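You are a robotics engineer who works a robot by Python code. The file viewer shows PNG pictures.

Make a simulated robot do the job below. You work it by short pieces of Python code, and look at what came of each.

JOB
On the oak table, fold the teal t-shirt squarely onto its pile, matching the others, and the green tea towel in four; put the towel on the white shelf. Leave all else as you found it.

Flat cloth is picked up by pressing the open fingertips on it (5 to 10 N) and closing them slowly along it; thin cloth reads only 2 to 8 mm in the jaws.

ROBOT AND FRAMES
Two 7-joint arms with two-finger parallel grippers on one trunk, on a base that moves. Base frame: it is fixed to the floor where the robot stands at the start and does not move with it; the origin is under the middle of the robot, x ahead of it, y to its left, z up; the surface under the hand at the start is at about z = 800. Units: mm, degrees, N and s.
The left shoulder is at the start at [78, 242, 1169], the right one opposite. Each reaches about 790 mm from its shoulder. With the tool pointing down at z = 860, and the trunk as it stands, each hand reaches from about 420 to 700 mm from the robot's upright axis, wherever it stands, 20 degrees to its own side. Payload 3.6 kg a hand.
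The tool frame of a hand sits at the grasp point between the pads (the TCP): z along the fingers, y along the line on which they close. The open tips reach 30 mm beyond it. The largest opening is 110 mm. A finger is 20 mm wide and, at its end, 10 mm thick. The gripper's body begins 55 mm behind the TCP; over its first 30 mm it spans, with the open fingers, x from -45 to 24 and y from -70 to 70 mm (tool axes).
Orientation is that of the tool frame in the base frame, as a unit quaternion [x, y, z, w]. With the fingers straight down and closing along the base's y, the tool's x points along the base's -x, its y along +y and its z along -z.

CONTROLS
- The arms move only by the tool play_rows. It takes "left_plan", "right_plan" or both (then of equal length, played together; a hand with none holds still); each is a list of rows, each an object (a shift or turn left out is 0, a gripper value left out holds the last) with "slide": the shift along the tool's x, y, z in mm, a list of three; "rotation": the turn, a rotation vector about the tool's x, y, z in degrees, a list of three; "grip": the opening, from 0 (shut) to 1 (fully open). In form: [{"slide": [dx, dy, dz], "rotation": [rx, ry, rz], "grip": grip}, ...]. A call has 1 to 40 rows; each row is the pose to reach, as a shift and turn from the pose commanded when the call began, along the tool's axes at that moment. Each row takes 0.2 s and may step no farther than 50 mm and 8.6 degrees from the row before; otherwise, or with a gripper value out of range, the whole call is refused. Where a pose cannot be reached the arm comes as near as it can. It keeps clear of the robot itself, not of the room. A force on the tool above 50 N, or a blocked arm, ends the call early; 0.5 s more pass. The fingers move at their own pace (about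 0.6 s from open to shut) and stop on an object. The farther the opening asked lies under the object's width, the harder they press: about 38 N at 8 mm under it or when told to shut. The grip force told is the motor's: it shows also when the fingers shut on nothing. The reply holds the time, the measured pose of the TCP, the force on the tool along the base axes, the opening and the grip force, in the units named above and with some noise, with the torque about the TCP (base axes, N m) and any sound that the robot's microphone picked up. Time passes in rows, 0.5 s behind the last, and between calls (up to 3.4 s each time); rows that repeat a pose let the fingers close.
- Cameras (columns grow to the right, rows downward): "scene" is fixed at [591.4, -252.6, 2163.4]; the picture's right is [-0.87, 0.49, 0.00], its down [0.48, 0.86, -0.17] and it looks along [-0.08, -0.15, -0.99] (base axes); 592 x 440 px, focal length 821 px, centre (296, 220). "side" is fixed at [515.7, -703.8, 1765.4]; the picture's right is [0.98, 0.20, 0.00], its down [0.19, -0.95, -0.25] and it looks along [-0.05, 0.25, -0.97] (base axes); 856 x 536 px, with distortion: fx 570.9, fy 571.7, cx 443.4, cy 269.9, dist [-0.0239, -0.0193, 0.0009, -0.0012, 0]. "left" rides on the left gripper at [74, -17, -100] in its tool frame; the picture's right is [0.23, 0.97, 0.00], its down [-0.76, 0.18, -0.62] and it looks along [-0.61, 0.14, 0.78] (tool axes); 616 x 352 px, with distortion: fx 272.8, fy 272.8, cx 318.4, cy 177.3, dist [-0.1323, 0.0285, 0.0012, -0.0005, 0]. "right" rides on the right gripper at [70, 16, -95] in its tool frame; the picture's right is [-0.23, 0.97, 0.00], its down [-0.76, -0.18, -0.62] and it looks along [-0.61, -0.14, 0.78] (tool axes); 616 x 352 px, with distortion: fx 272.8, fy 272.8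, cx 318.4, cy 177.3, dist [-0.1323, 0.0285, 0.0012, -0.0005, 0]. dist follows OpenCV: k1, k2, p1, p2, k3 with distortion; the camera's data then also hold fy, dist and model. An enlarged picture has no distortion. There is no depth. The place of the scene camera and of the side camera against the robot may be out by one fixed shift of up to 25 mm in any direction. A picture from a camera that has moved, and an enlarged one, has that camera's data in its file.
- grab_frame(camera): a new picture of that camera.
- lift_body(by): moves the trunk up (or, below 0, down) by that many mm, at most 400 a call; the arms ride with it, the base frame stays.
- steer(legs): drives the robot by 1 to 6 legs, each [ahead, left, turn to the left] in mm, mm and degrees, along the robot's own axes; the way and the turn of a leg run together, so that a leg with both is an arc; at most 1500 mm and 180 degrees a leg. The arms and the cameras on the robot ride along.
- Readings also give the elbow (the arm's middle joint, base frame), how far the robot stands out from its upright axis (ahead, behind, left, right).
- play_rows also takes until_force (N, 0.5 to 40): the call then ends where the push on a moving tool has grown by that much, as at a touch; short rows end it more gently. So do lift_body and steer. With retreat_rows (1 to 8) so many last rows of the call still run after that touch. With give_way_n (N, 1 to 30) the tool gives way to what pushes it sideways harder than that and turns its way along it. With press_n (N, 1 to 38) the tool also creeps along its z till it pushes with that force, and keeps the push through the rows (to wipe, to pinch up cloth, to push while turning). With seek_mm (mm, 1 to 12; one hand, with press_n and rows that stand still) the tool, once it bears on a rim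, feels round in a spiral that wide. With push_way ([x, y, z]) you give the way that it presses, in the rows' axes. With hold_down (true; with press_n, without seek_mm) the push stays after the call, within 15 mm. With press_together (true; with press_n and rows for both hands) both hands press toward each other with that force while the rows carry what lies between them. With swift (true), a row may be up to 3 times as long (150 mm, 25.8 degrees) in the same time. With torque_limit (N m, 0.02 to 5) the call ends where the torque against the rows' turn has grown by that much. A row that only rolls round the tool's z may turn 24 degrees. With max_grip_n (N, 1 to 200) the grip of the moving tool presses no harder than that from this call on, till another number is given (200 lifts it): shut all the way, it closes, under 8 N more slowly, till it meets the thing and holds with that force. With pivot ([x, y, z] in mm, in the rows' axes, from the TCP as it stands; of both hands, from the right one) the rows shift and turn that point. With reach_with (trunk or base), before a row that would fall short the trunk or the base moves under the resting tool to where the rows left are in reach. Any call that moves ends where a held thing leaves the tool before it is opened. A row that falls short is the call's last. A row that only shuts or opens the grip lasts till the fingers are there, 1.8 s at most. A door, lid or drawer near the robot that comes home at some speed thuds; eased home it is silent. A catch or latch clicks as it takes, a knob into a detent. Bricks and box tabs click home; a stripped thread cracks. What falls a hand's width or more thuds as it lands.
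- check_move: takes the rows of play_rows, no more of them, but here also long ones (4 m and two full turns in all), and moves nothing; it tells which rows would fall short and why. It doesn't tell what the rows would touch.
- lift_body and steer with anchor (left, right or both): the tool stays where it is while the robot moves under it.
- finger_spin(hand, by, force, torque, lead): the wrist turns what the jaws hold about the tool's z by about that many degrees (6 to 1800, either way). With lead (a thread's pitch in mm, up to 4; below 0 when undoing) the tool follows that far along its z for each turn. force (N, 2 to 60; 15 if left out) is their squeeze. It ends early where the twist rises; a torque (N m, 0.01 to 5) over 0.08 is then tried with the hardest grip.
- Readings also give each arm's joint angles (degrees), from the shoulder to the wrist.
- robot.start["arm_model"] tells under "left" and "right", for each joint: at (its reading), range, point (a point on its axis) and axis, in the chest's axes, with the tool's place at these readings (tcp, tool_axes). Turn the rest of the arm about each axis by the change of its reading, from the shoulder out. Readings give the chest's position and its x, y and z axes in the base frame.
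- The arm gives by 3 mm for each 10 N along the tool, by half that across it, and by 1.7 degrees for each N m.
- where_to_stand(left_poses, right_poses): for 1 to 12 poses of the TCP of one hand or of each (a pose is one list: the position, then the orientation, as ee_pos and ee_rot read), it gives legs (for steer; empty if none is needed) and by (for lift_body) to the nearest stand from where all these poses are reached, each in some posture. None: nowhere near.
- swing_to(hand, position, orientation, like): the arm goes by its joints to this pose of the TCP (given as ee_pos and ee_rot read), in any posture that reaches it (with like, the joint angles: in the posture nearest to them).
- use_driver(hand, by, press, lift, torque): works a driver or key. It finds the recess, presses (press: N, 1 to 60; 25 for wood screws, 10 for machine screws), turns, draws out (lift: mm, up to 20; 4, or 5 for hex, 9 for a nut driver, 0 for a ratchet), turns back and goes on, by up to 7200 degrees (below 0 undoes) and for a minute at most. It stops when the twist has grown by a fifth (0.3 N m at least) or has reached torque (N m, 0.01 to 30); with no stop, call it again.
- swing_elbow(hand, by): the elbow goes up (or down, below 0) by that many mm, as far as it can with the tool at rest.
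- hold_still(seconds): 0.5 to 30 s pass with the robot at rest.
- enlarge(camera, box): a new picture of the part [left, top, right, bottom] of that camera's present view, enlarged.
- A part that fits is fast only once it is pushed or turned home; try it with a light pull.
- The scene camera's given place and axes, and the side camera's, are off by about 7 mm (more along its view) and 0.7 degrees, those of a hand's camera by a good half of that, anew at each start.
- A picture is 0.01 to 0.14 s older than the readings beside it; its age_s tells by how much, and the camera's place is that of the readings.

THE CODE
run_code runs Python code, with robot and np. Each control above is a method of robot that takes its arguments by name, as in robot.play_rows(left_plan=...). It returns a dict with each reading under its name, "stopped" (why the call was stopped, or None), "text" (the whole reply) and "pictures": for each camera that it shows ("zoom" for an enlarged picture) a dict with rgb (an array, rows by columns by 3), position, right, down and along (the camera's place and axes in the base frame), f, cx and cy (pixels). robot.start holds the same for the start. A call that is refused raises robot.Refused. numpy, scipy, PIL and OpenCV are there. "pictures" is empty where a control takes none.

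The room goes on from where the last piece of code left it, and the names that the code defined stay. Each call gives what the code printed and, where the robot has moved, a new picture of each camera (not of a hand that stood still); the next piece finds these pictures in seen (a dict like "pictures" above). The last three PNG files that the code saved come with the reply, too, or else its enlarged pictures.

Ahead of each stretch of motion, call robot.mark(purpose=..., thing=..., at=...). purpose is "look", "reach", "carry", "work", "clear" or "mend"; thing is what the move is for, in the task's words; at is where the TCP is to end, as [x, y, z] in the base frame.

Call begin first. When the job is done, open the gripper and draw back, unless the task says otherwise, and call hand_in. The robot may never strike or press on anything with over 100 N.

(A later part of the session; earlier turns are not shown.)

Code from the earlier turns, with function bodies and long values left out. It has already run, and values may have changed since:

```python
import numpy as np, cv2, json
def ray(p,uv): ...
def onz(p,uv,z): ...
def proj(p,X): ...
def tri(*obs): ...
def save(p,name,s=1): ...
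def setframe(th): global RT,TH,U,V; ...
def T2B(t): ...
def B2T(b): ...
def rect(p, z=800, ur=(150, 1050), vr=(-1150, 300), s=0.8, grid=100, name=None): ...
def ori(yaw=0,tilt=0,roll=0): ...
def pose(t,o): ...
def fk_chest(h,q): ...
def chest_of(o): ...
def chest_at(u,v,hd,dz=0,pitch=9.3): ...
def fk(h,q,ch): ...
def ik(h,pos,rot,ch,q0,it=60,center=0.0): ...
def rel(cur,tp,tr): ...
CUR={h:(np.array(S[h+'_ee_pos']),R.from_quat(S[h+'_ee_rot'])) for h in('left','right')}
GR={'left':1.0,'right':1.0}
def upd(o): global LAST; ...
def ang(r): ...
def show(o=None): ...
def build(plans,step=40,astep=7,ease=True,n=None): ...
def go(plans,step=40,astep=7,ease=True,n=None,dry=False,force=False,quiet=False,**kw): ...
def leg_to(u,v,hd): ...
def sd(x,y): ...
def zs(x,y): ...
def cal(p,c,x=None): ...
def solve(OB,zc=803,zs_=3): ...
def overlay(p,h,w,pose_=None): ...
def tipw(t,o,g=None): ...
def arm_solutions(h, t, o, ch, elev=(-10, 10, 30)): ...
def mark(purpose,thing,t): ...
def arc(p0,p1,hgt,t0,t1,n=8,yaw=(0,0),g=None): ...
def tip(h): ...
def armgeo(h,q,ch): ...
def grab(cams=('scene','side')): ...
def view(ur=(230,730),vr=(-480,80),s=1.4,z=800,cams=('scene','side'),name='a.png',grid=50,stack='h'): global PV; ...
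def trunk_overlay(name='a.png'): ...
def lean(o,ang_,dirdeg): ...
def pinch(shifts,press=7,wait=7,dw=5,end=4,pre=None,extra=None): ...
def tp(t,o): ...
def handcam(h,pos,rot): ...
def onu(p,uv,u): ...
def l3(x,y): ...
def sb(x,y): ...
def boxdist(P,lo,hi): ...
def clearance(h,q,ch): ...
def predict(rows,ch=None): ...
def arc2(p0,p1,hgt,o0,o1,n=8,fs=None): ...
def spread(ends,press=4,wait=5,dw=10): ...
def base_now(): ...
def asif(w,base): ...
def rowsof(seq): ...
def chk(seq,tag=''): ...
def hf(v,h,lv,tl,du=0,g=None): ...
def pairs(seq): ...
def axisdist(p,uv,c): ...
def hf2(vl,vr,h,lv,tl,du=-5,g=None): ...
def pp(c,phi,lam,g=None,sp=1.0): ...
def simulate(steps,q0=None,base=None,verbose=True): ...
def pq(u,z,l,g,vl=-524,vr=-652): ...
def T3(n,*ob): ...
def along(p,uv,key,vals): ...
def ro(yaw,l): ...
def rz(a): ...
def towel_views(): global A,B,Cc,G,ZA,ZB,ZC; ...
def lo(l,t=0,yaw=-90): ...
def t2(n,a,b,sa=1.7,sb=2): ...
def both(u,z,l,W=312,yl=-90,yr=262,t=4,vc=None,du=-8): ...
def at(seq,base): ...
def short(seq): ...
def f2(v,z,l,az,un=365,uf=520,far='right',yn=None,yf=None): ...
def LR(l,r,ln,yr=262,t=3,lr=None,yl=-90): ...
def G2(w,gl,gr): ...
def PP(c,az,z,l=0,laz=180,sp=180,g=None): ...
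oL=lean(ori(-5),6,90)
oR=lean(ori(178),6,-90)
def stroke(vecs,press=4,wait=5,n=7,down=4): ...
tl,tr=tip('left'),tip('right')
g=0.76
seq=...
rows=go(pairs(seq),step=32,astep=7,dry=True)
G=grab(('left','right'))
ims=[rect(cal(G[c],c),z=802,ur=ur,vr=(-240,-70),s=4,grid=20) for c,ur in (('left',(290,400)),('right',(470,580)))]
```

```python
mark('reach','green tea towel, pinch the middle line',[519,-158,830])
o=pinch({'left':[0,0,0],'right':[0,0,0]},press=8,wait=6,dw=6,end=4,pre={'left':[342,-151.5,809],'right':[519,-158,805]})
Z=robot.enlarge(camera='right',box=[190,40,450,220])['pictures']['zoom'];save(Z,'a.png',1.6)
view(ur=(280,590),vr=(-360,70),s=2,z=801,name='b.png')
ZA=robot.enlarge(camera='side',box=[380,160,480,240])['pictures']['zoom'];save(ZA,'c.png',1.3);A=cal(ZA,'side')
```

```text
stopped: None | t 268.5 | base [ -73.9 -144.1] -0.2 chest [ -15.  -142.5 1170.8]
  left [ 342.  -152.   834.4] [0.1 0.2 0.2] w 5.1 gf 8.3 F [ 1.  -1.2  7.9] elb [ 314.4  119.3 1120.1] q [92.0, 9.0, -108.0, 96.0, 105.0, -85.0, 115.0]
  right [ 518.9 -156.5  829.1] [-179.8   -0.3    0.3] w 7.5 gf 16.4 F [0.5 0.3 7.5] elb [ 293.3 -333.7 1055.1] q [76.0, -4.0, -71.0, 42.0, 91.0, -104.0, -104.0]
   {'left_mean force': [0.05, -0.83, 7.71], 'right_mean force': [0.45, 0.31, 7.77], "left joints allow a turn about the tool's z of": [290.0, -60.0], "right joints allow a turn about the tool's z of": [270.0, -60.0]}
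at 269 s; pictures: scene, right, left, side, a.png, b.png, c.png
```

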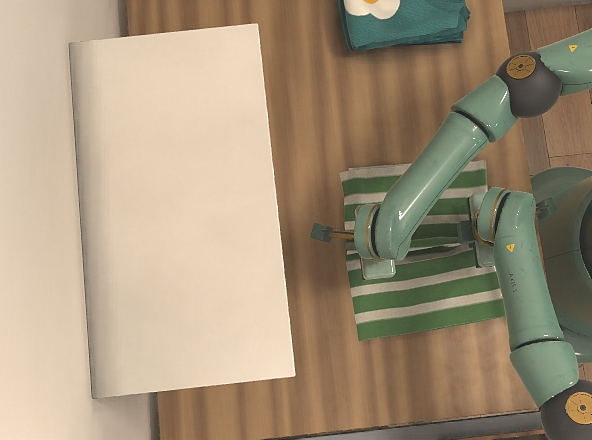

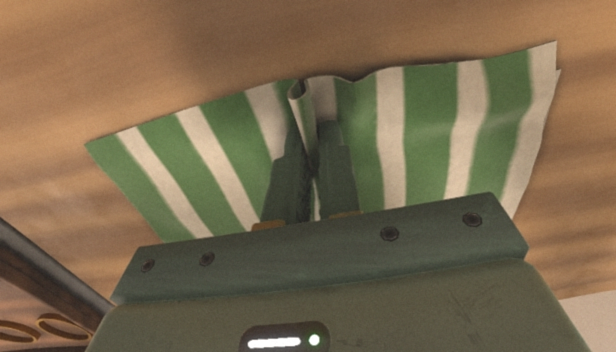

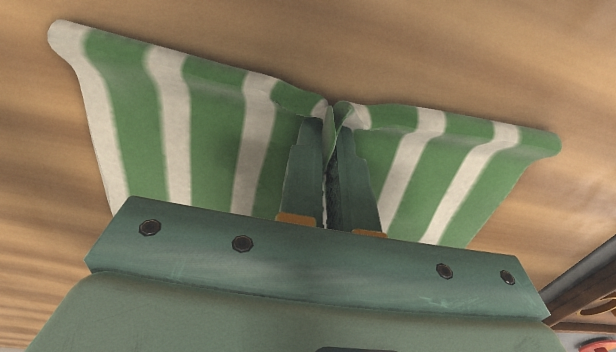

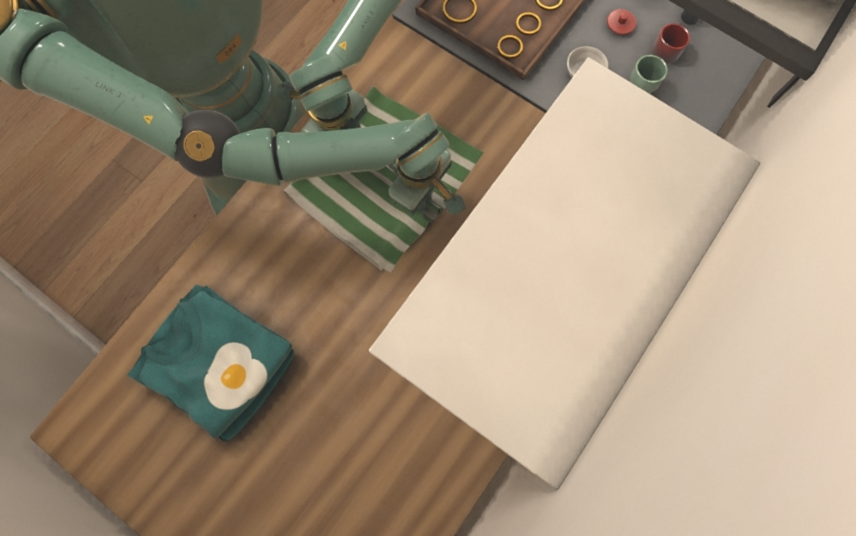

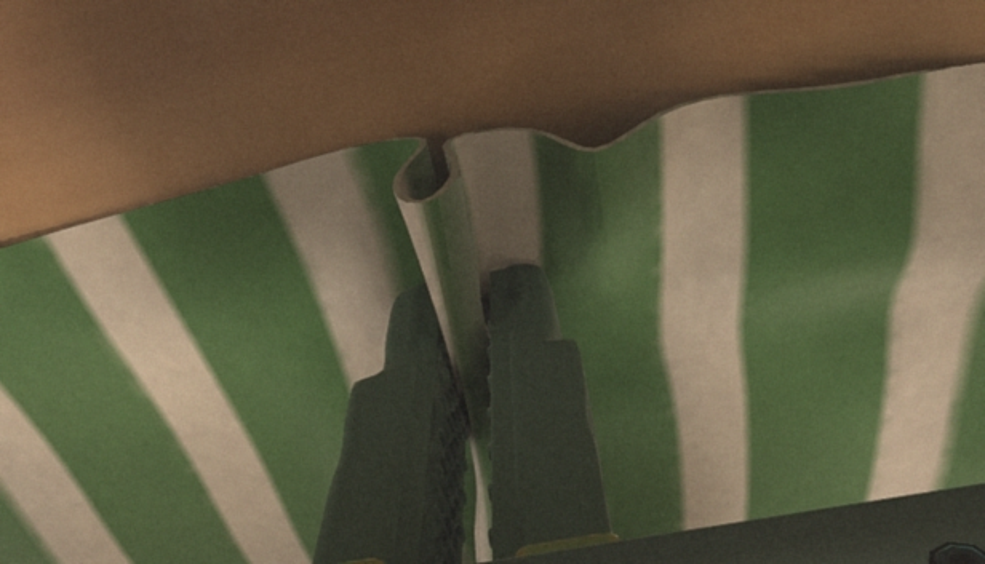

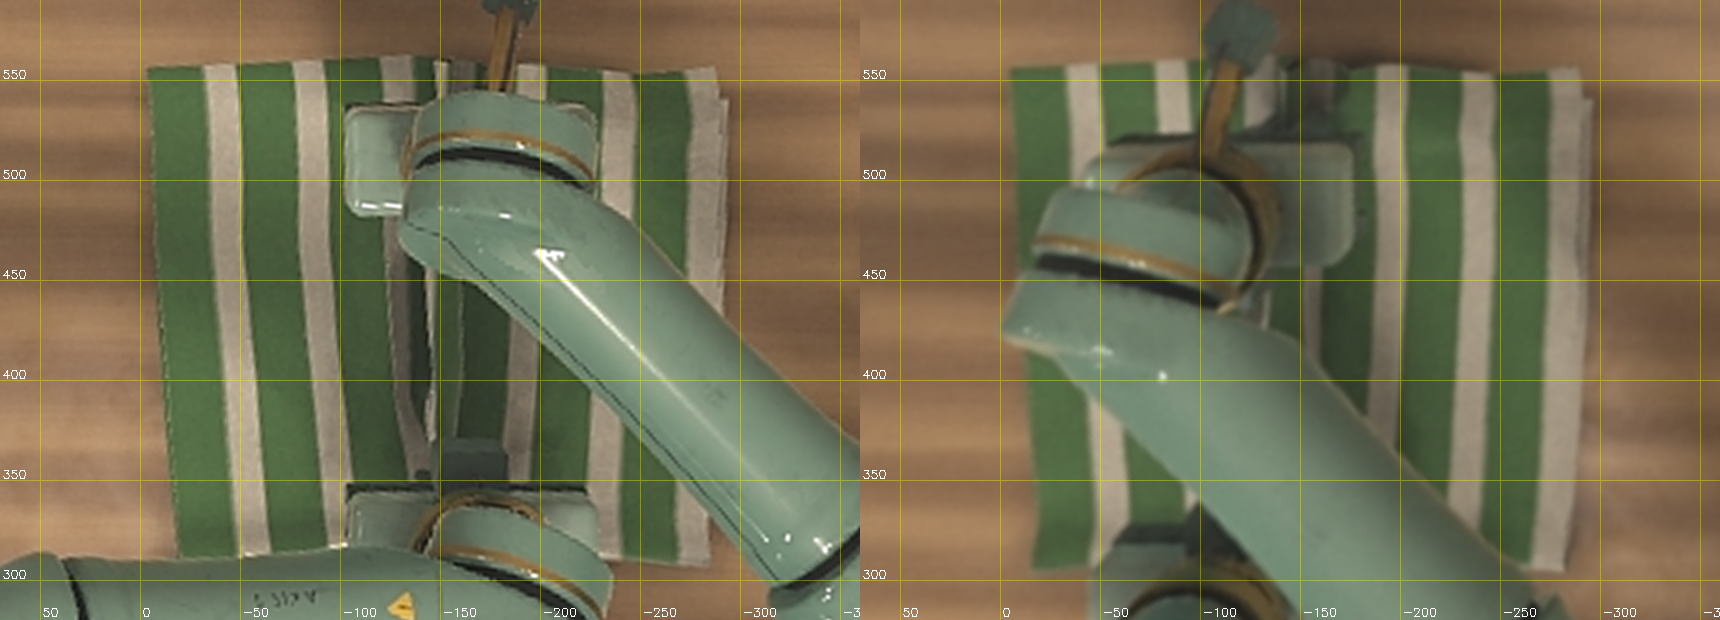

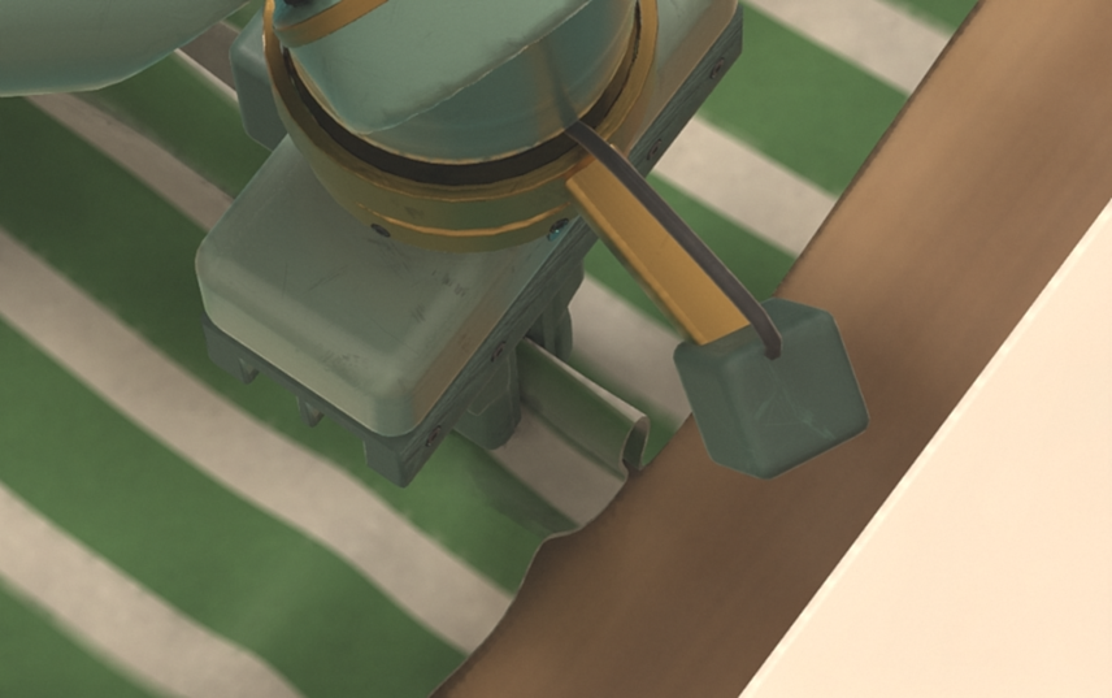

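```python
def shut(rows):
    for rs in rows.values():
        for r in rs: r['grip']=0.0
    return rows
tl,tr=tip('left'),tip('right')
seq=[(tipw([tl[0],tl[1],tl[2]+2],ori(0)),tipw([tr[0],tr[1],tr[2]+2],ori(180))),(tipw([tl[0],tl[1],866],ori(0)),tipw([tr[0]+1,tr[1],866],ori(180)))]
mark('work','green tea towel, second fold',seq[-1][1][0])
o=upd(robot.play_rows(**shut(build(pairs(seq),step=14))));show(o)
Z=robot.enlarge(camera='right',box=[130,40,510,260])['pictures']['zoom'];save(Z,'a.png',1.8)
Z=robot.enlarge(camera='left',box=[130,40,510,260])['pictures']['zoom'];save(Z,'b.png',1.8)
Z=robot.enlarge(camera='side',box=[260,60,520,300])['pictures']['zoom'];save(Z,'c.png',1.5)
```

```text
stopped: None | t 270.3 | base [ -73.9 -144.1] -0.2 chest [ -13.9 -142.6 1170.7]
  left [ 342.5 -151.6  892.4] [ 0.1 -0.1  0.3] w 4.3 gf 6.0 F [0. 0. 0.] elb [ 317.7  125.1 1162. ] q [100.0, 10.0, -106.0, 100.0, 114.0, -89.0, 117.0]
  right [ 520.1 -157.8  892.1] [179.9   0.4   0.1] w 4.8 gf 38.3 F [-0.7  0.1 -0.7] elb [ 302.6 -348.  1077.9] q [80.0, -2.0, -68.0, 49.0, 100.0, -115.0, -95.0]
   {"left joints allow a turn about the tool's z of": [320.0, -90.0], "right joints allow a turn about the tool's z of": [270.0, -70.0]}
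at 270 s; pictures: scene, right, left, side, a.png, b.png, c.png
```

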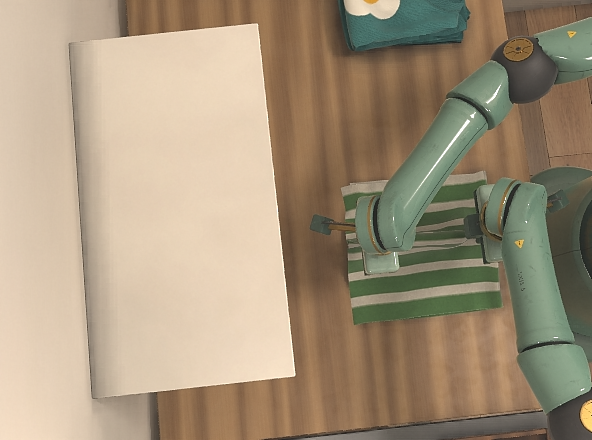

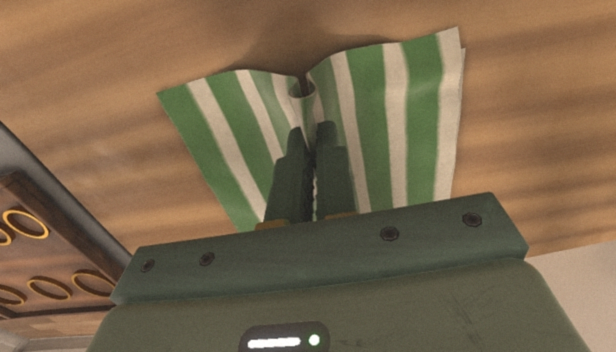

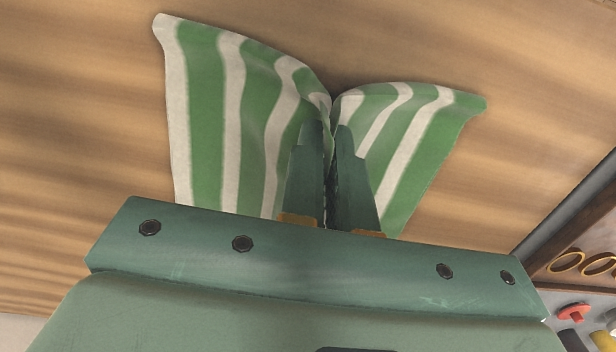

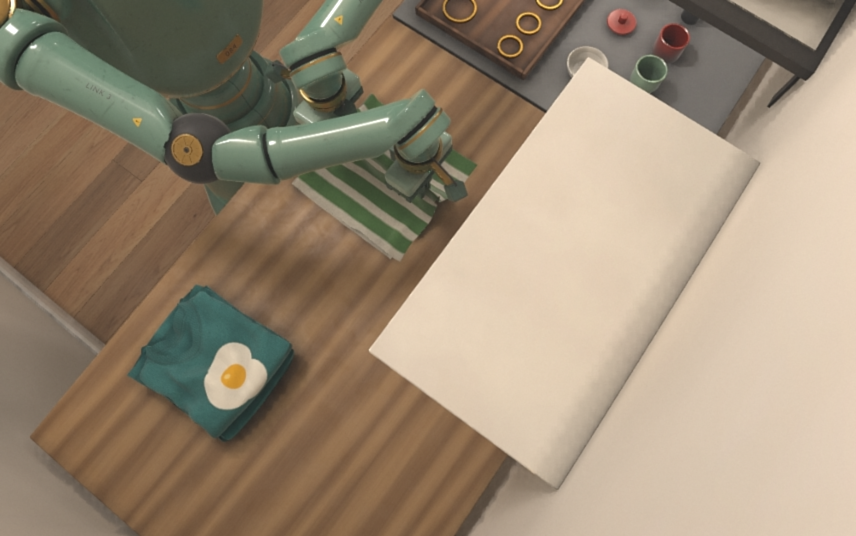

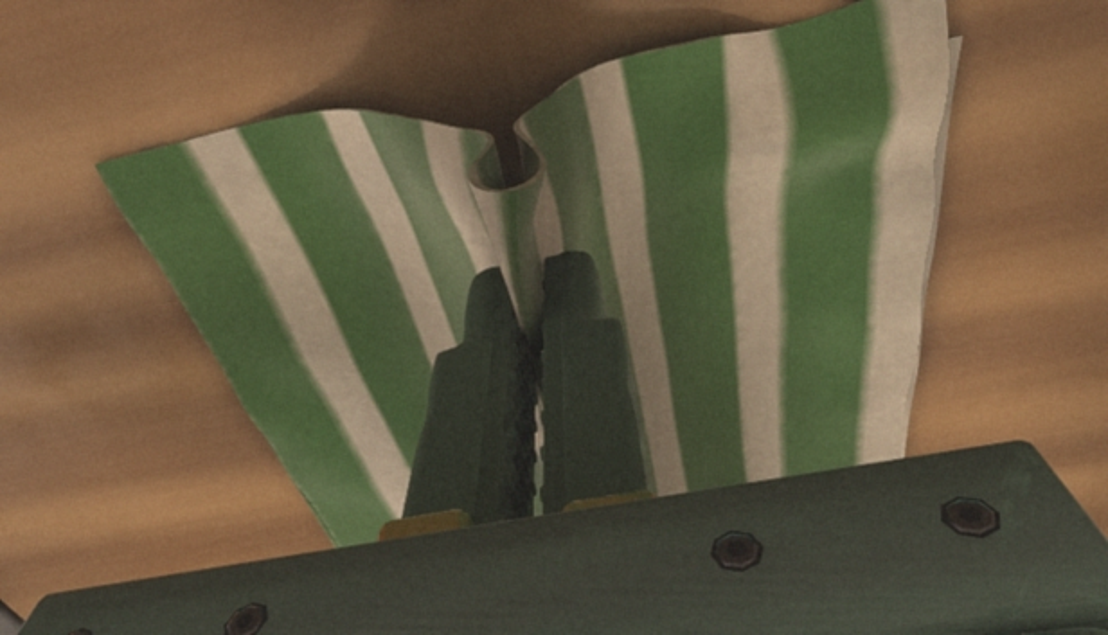

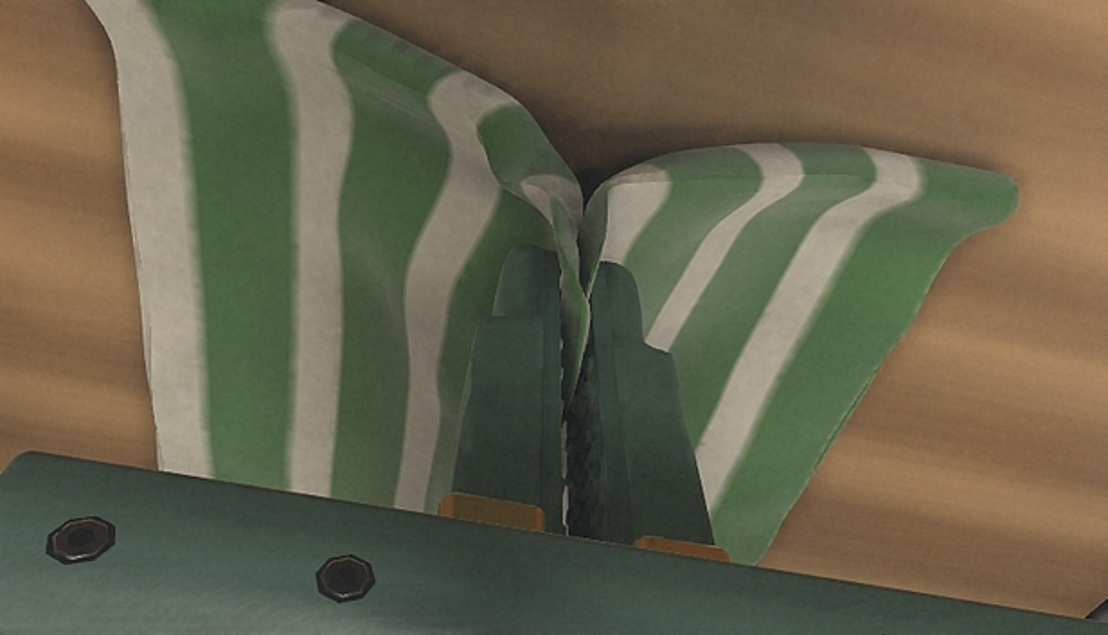

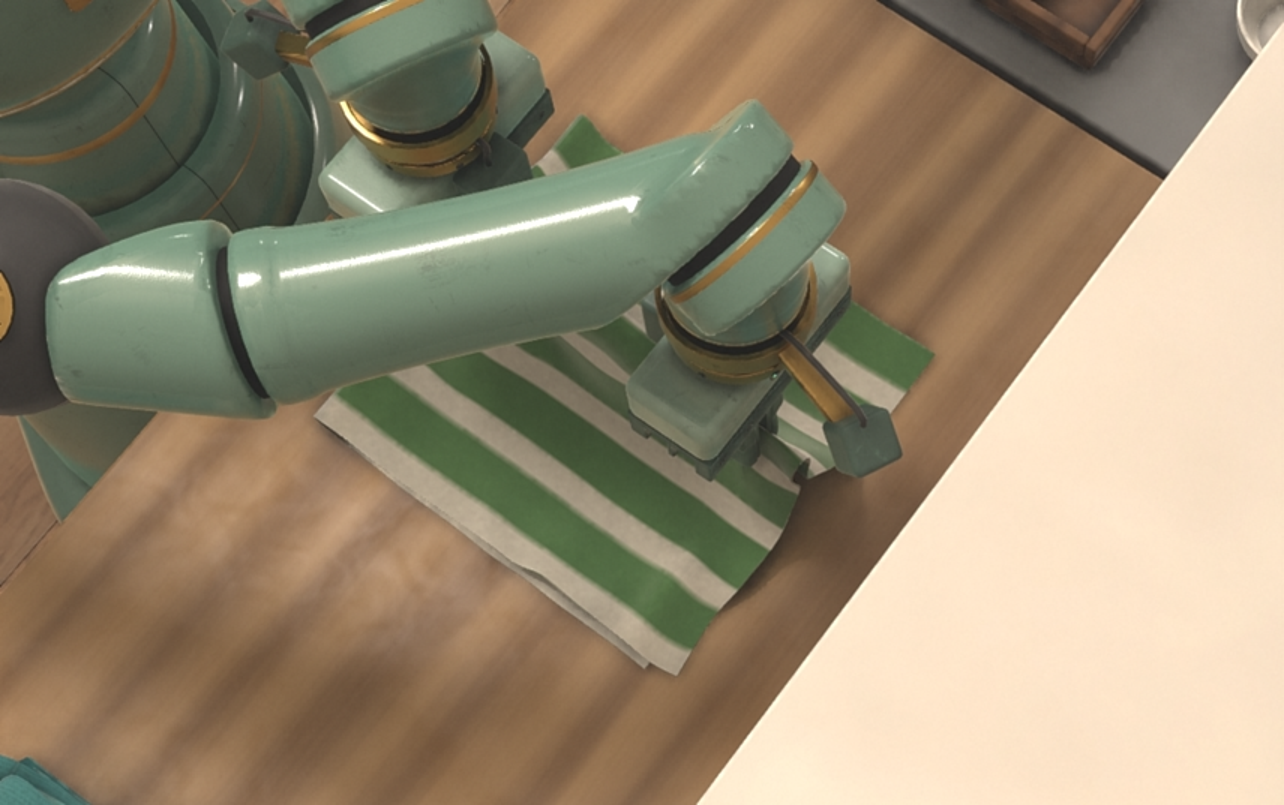

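```python
c0=(431,-155)
def PQ(c,az,z,l=0,laz=180,sp=178,g=None,dy=2):
    d=np.array([np.cos(np.radians(az)),np.sin(np.radians(az)),0])*sp/2;c=np.array([c[0],c[1],z],float)
    return (tipw(c-d+[0,0,1.5],lean(ori(az+dy),l,laz),g),tipw(c+d-[0,0,1.5],lean(ori(180+az+dy),l,laz),g))
seq=[PQ(c0,-2,930),PQ((434,-155),-10,962,1),PQ((465,-153),-48,972,10,dy=1),PQ((505,-150),-90,968,22,dy=0)]
rows=shut(go(pairs(seq),step=28,astep=6,dry=True));predict(rows)
mark('work','green tea towel, second fold',seq[-1][1][0])
o=upd(robot.play_rows(**rows));show(o)
```

```text
check: 19 rows; every row is in reach
left min clearance (mm,row) {'shelf': (127, 19), 'table': (152, 1), 'wall': (372, 19)} end elbow [ 301.4  200.7 1148.7] q [95.0, 24.0, -83.0, 96.0, 100.0, -107.0, 14.0] err 0.1
right min clearance (mm,row) {'shelf': (47, 4), 'table': (152, 1), 'wall': (289, 1)} end elbow [ 294.8 -494.6 1123.5] q [89.0, 26.0, -76.0, 97.0, 98.0, -112.0, 14.0] err 0.0
stopped: None | t 274.5 | base [ -73.9 -144.1] -0.2 chest [ -13.9 -142.5 1170.5]
  left [494.2 -61.  997.1] [-90.2   0.1  22. ] w 4.3 gf 5.3 F [-0.3 -0.  -0.1] elb [ 301.3  200.9 1150.1] q [95.0, 24.0, -84.0, 96.0, 100.0, -106.0, 14.0]
  right [ 493.1 -238.6  993.7] [ 89.7  -0.1 -22.2] w 4.6 gf 37.8 F [ 0.2 -0.2 -0.3] elb [ 294.7 -495.  1124.1] q [90.0, 26.0, -77.0, 97.0, 98.0, -112.0, 14.0]
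   {"left joints allow a turn about the tool's z of": [190.0, -160.0], "right joints allow a turn about the tool's z of": [160.0, -190.0]}
at 275 s; pictures: scene, right, left, side
```

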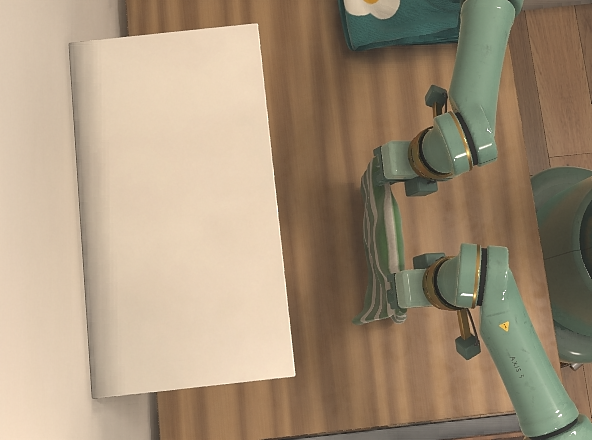

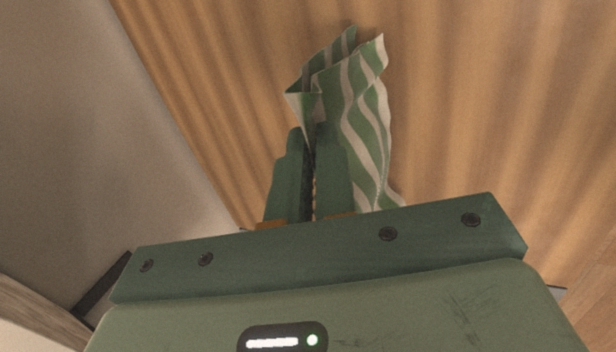

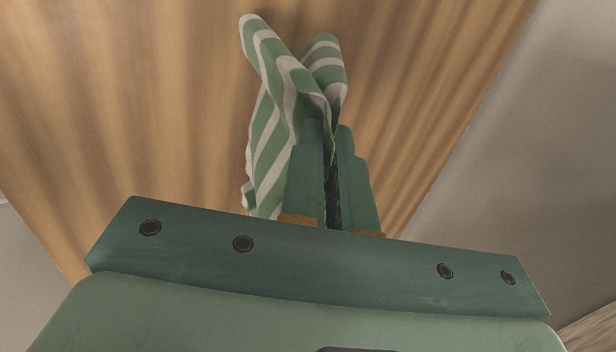

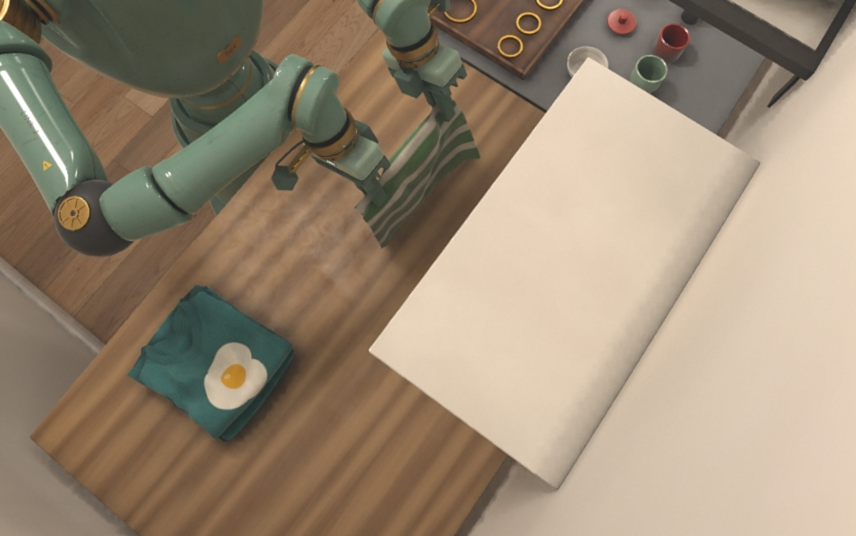

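```python
ZL=robot.enlarge(camera='left',box=[170,0,450,230])['pictures']['zoom'];save(ZL,'a.png',1.8);Cl=cal(ZL,'left')
ZR=robot.enlarge(camera='right',box=[200,0,480,230])['pictures']['zoom'];save(ZR,'b.png',1.8);Cr=cal(ZR,'right')
ZA=robot.enlarge(camera='side',box=[320,80,520,260])['pictures']['zoom'];save(ZA,'c.png',1.6);A=cal(ZA,'side')
ZB=robot.enlarge(camera='scene',box=[320,140,460,340])['pictures']['zoom'];B=cal(ZB,'scene')
print(tip('left'),tip('right'))
```

```text
[505.5 -61.  969.3] [ 504.4 -238.7  965.9]
at 276 s; pictures: a.png, b.png, c.png
```

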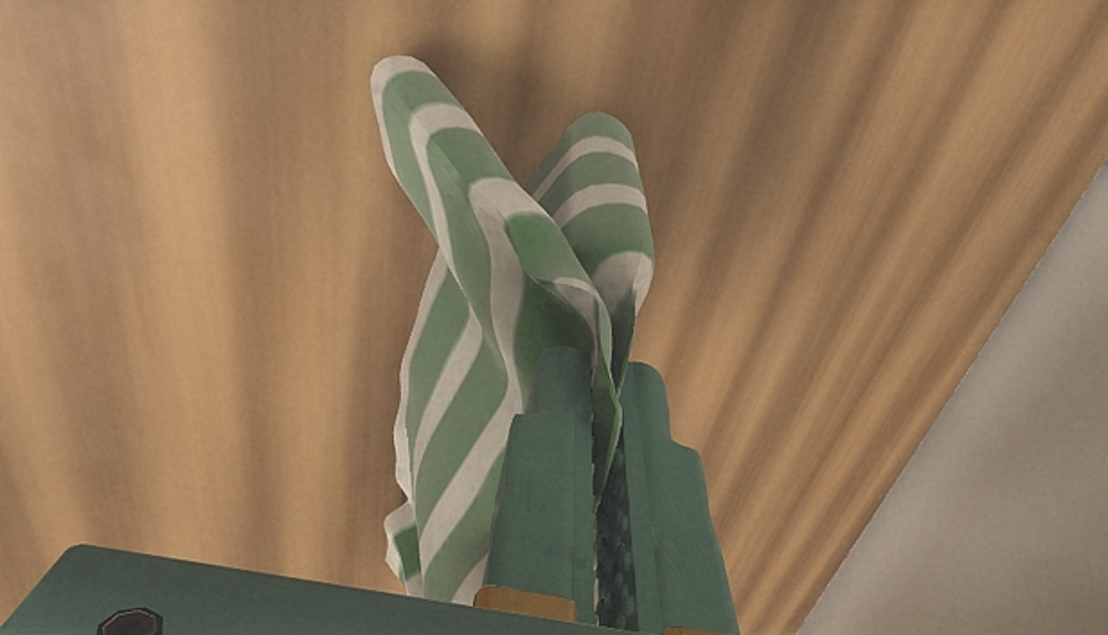

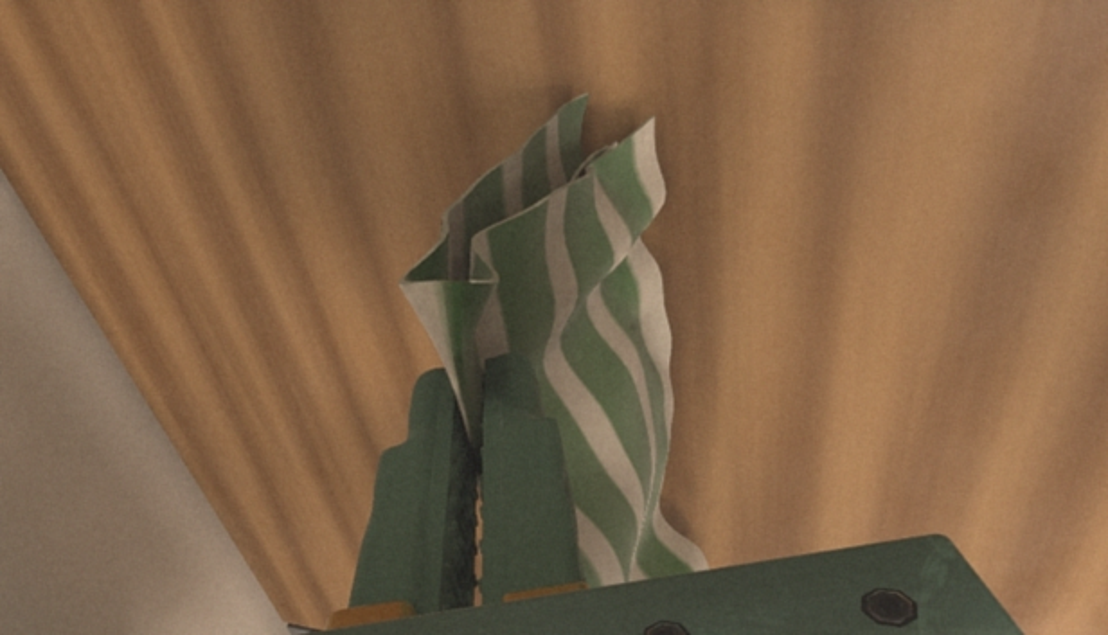

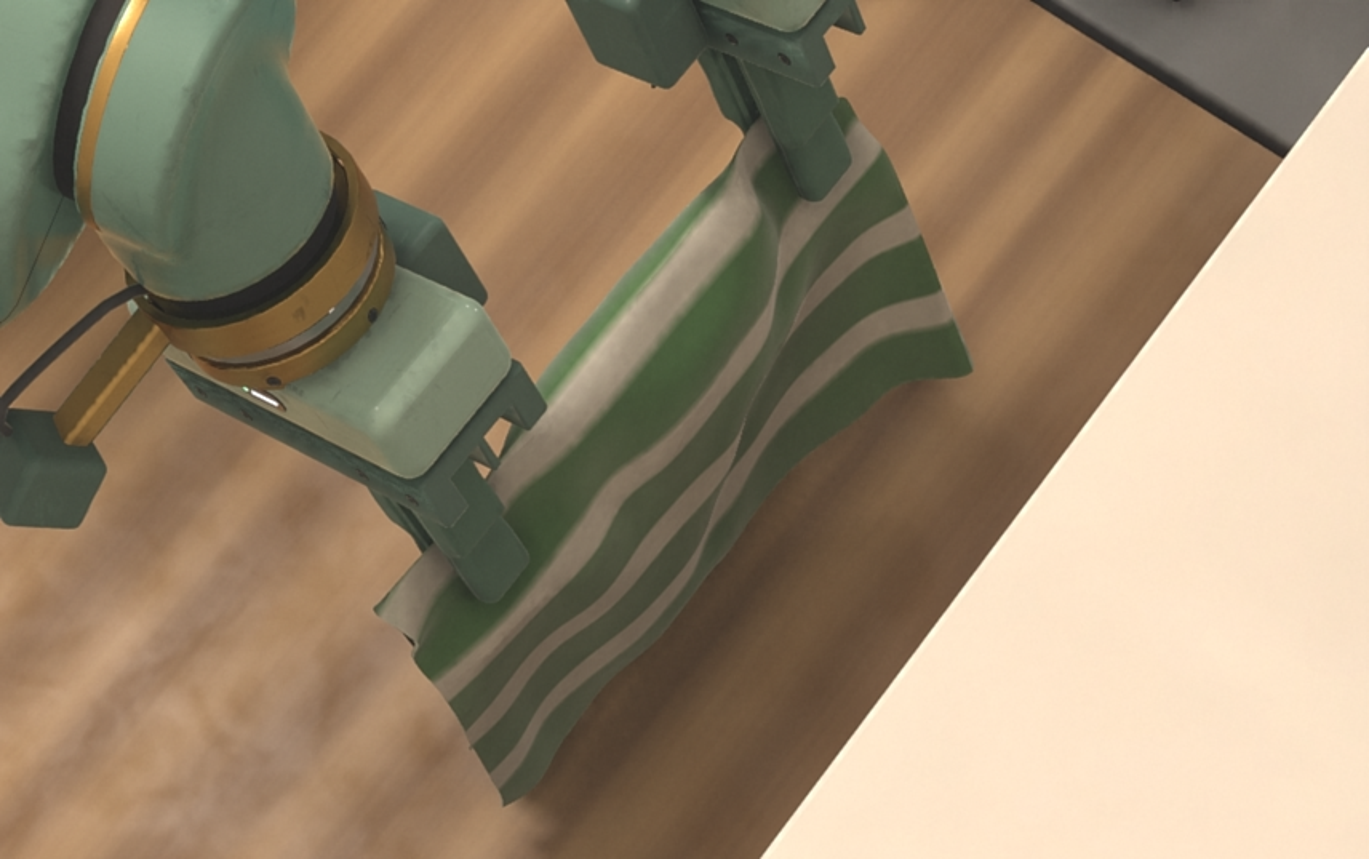

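```python
save(ZB,'a.png',2)
for z in (815,830):
    print(z,'L near',B2T(onz(Cl,(398/1.8,58/1.8),z)),'L far',B2T(onz(Cl,(600/1.8,113/1.8),z)),'R near',B2T(onz(Cr,(653/1.8,118/1.8),z)),'R far',B2T(onz(Cr,(586/1.8,95/1.8),z)))
X_,e=tri((Cl,(600/1.8,113/1.8)),(A,(965/1.6,370/1.6)));print(B2T(X_),e)
X_,e=tri((Cr,(586/1.8,95/1.8)),(A,(505/1.6,805/1.6)));print(B2T(X_),e)
X_,e=tri((Cr,(653/1.8,118/1.8)),(Cl,(392/1.8,545/1.8)));print(B2T(X_),e)
```

```text
815 L near [[491.9 -31.4 815. ]] L far [[567.5 -36.5 815. ]] R near [[ 494.4 -256.   815. ]] R far [[ 517.1 -266.8  815. ]]
830 L near [[489.  -28.9 830. ]] L far [[560.3 -33.8 830. ]] R near [[ 491.1 -259.2  830. ]] R far [[ 512.6 -269.4  830. ]]
[561.4 -32.3 830.7] [1.9, 1.9]
[ 520.2 -264.7  805. ] [0.4, 0.4]
[ 498.9 -255.6  814.6] [4.3, 4.3]
at 276 s; pictures: a.png
```

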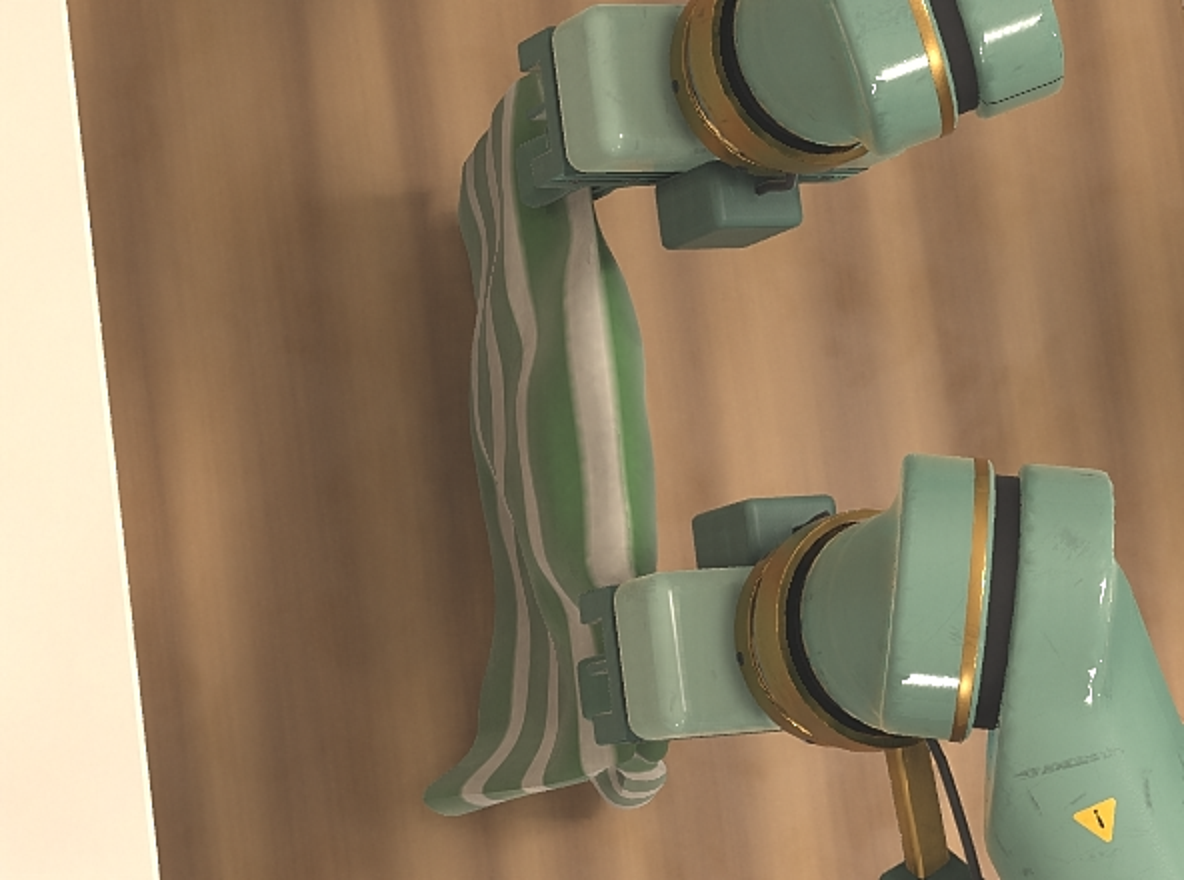

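```python
def PL(u,z,l,vc=-150,sp=179,g=None,dz=3):
    return (tipw((u,vc+sp/2,z+dz/2),lean(ori(-90),l,180),g),tipw((u-1,vc-sp/2,z-dz/2),lean(ori(90),l,180),g))
seq=[PL(495,953,25),PL(460,940,30),PL(420,917,35),PL(383,878,39),PL(360,840,41),PL(350,817,42)]
rows=shut(go(pairs(seq),step=22,astep=6,dry=True));predict(rows)
mark('work','green tea towel, lay the second fold on the oak table',seq[-1][1][0])
o=go(pairs(seq),step=22,astep=6)
view(ur=(280,590),vr=(-360,70),s=2,z=803,name='a.png')
ZL=robot.enlarge(camera='left',box=[230,0,616,260])['pictures']['zoom'];save(ZL,'b.png',1.8);Cl=cal(ZL,'left')
ZR=robot.enlarge(camera='right',box=[20,0,420,260])['pictures']['zoom'];save(ZR,'c.png',1.8);Cr=cal(ZR,'right')
```

```text
check: 12 rows; every row is in reach
left min clearance (mm,row) {'shelf': (134, 1), 'table': (33, 12), 'wall': (377, 1)} end elbow [ 265.9  216.3 1038.3] q [75.0, 27.0, -109.0, 128.0, 54.0, -118.0, 58.0] err 0.1
right min clearance (mm,row) {'shelf': (136, 1), 'table': (30, 12), 'wall': (281, 7)} end elbow [ 236.2 -525.2 1010.3] q [66.0, 32.0, -101.0, 130.0, 49.0, -118.0, 50.0] err 0.1
stopped: None | t 278.5 | base [ -73.9 -144.1] -0.2 chest [ -14.1 -142.6 1171. ]
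  left [329.1 -61.1 840.4] [-89.9   0.   41.9] w 4.3 gf 4.8 F [-0.2 -0.1 -0.2] elb [ 263.8  216.1 1036.1] q [74.0, 27.0, -108.0, 128.0, 54.0, -118.0, 58.0]
  right [ 328.2 -239.4  838.4] [ 90.2   0.3 -41.9] w 4.5 gf 37.9 F [-0.3 -1.1  0.8] elb [ 236.5 -526.3 1011.9] q [66.0, 32.0, -101.0, 130.0, 48.0, -117.0, 50.0]
   {"left joints allow a turn about the tool's z of": [260.0, -200.0], "right joints allow a turn about the tool's z of": [210.0, -260.0]}
at 278 s; pictures: scene, right, left, side, a.png, b.png, c.png
```

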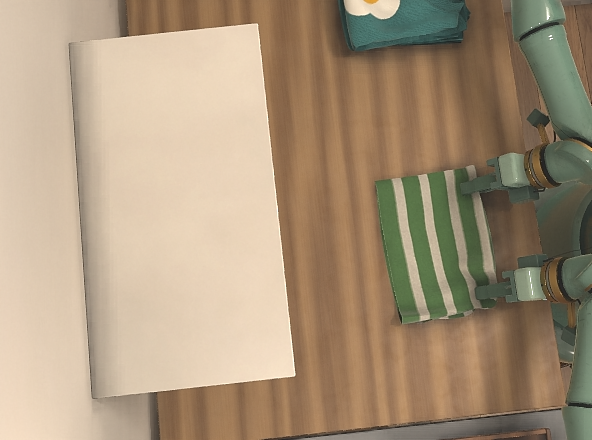

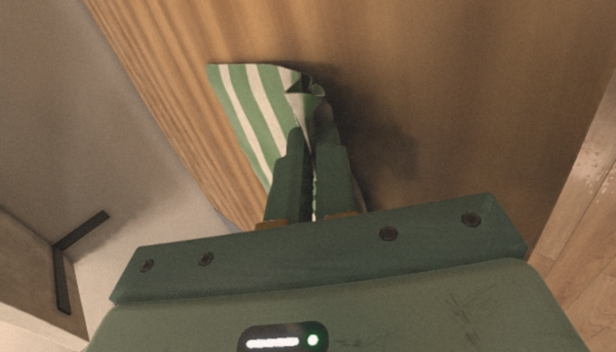

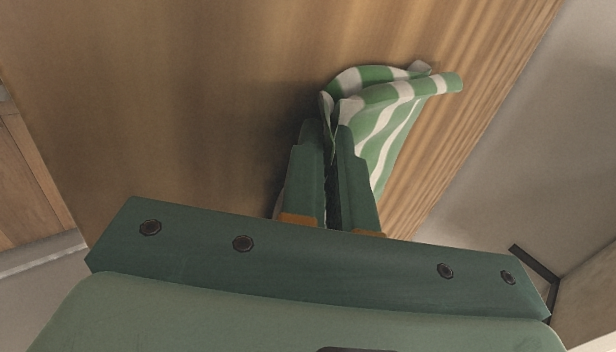

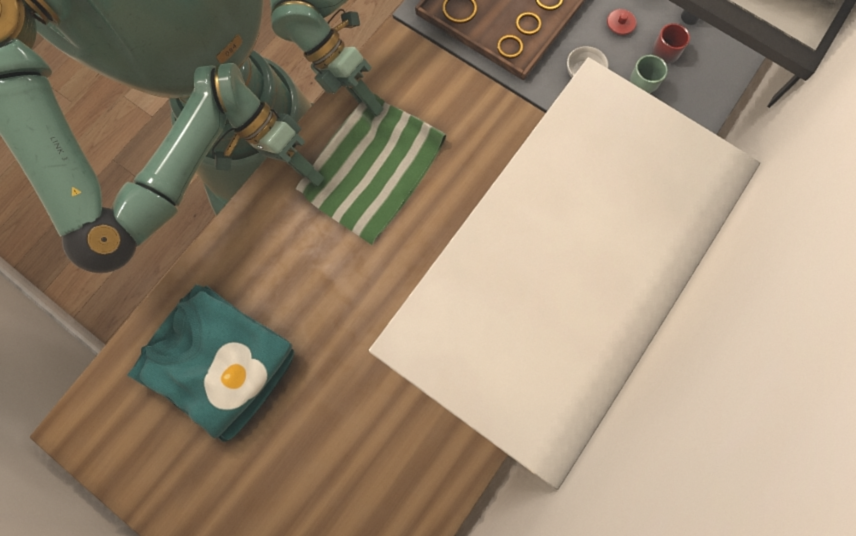

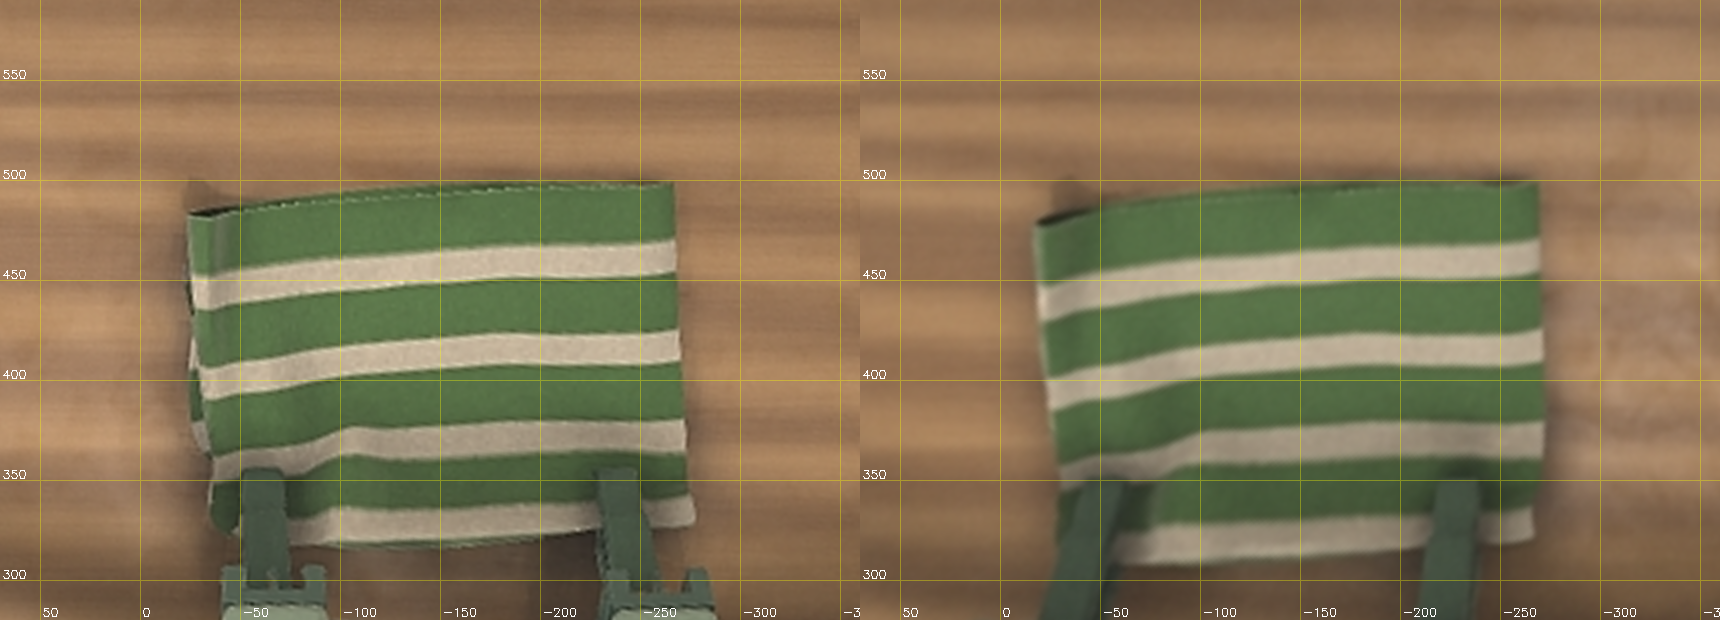

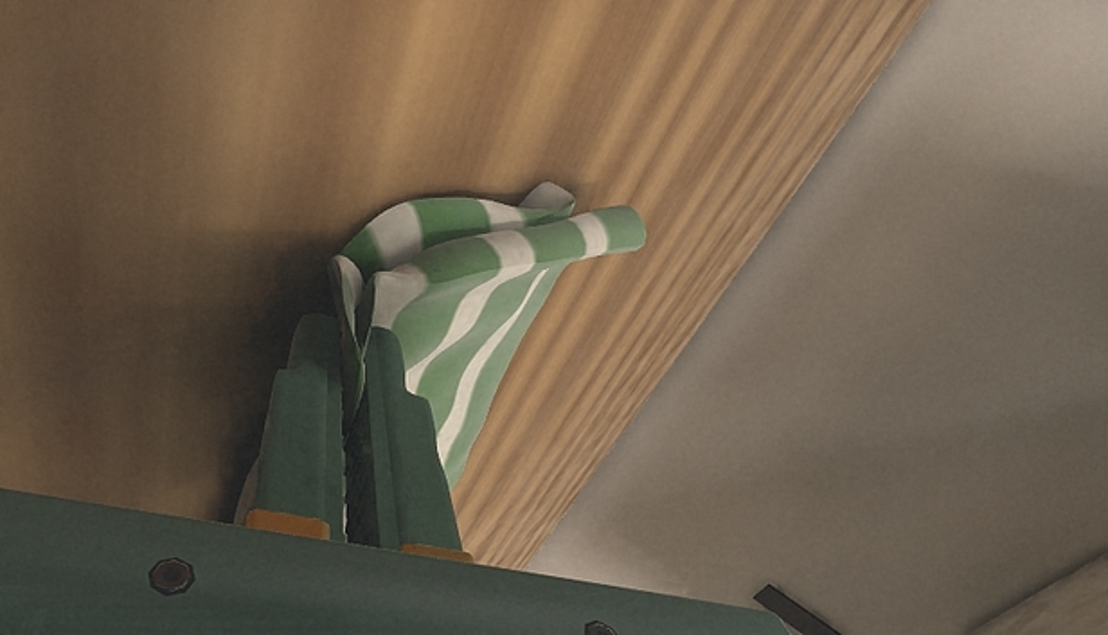

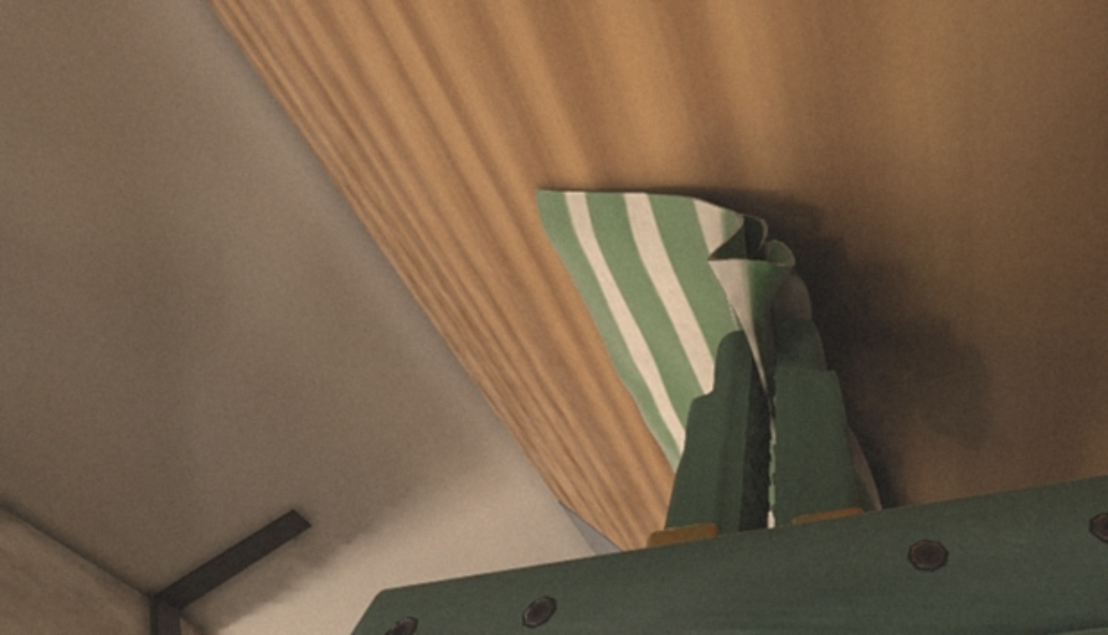

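```python
ZL=robot.enlarge(camera='left',box=[370,45,480,115])['pictures']['zoom'];save(ZL,'a.png',1.8);Cl=cal(ZL,'left')
ZR=robot.enlarge(camera='right',box=[190,45,350,135])['pictures']['zoom'];save(ZR,'b.png',1.8);Cr=cal(ZR,'right')
ZA=robot.enlarge(camera='side',box=[280,90,470,255])['pictures']['zoom'];save(ZA,'c.png',1.6);A=cal(ZA,'side')
```

```text
at 278 s; pictures: a.png, b.png, c.png
```

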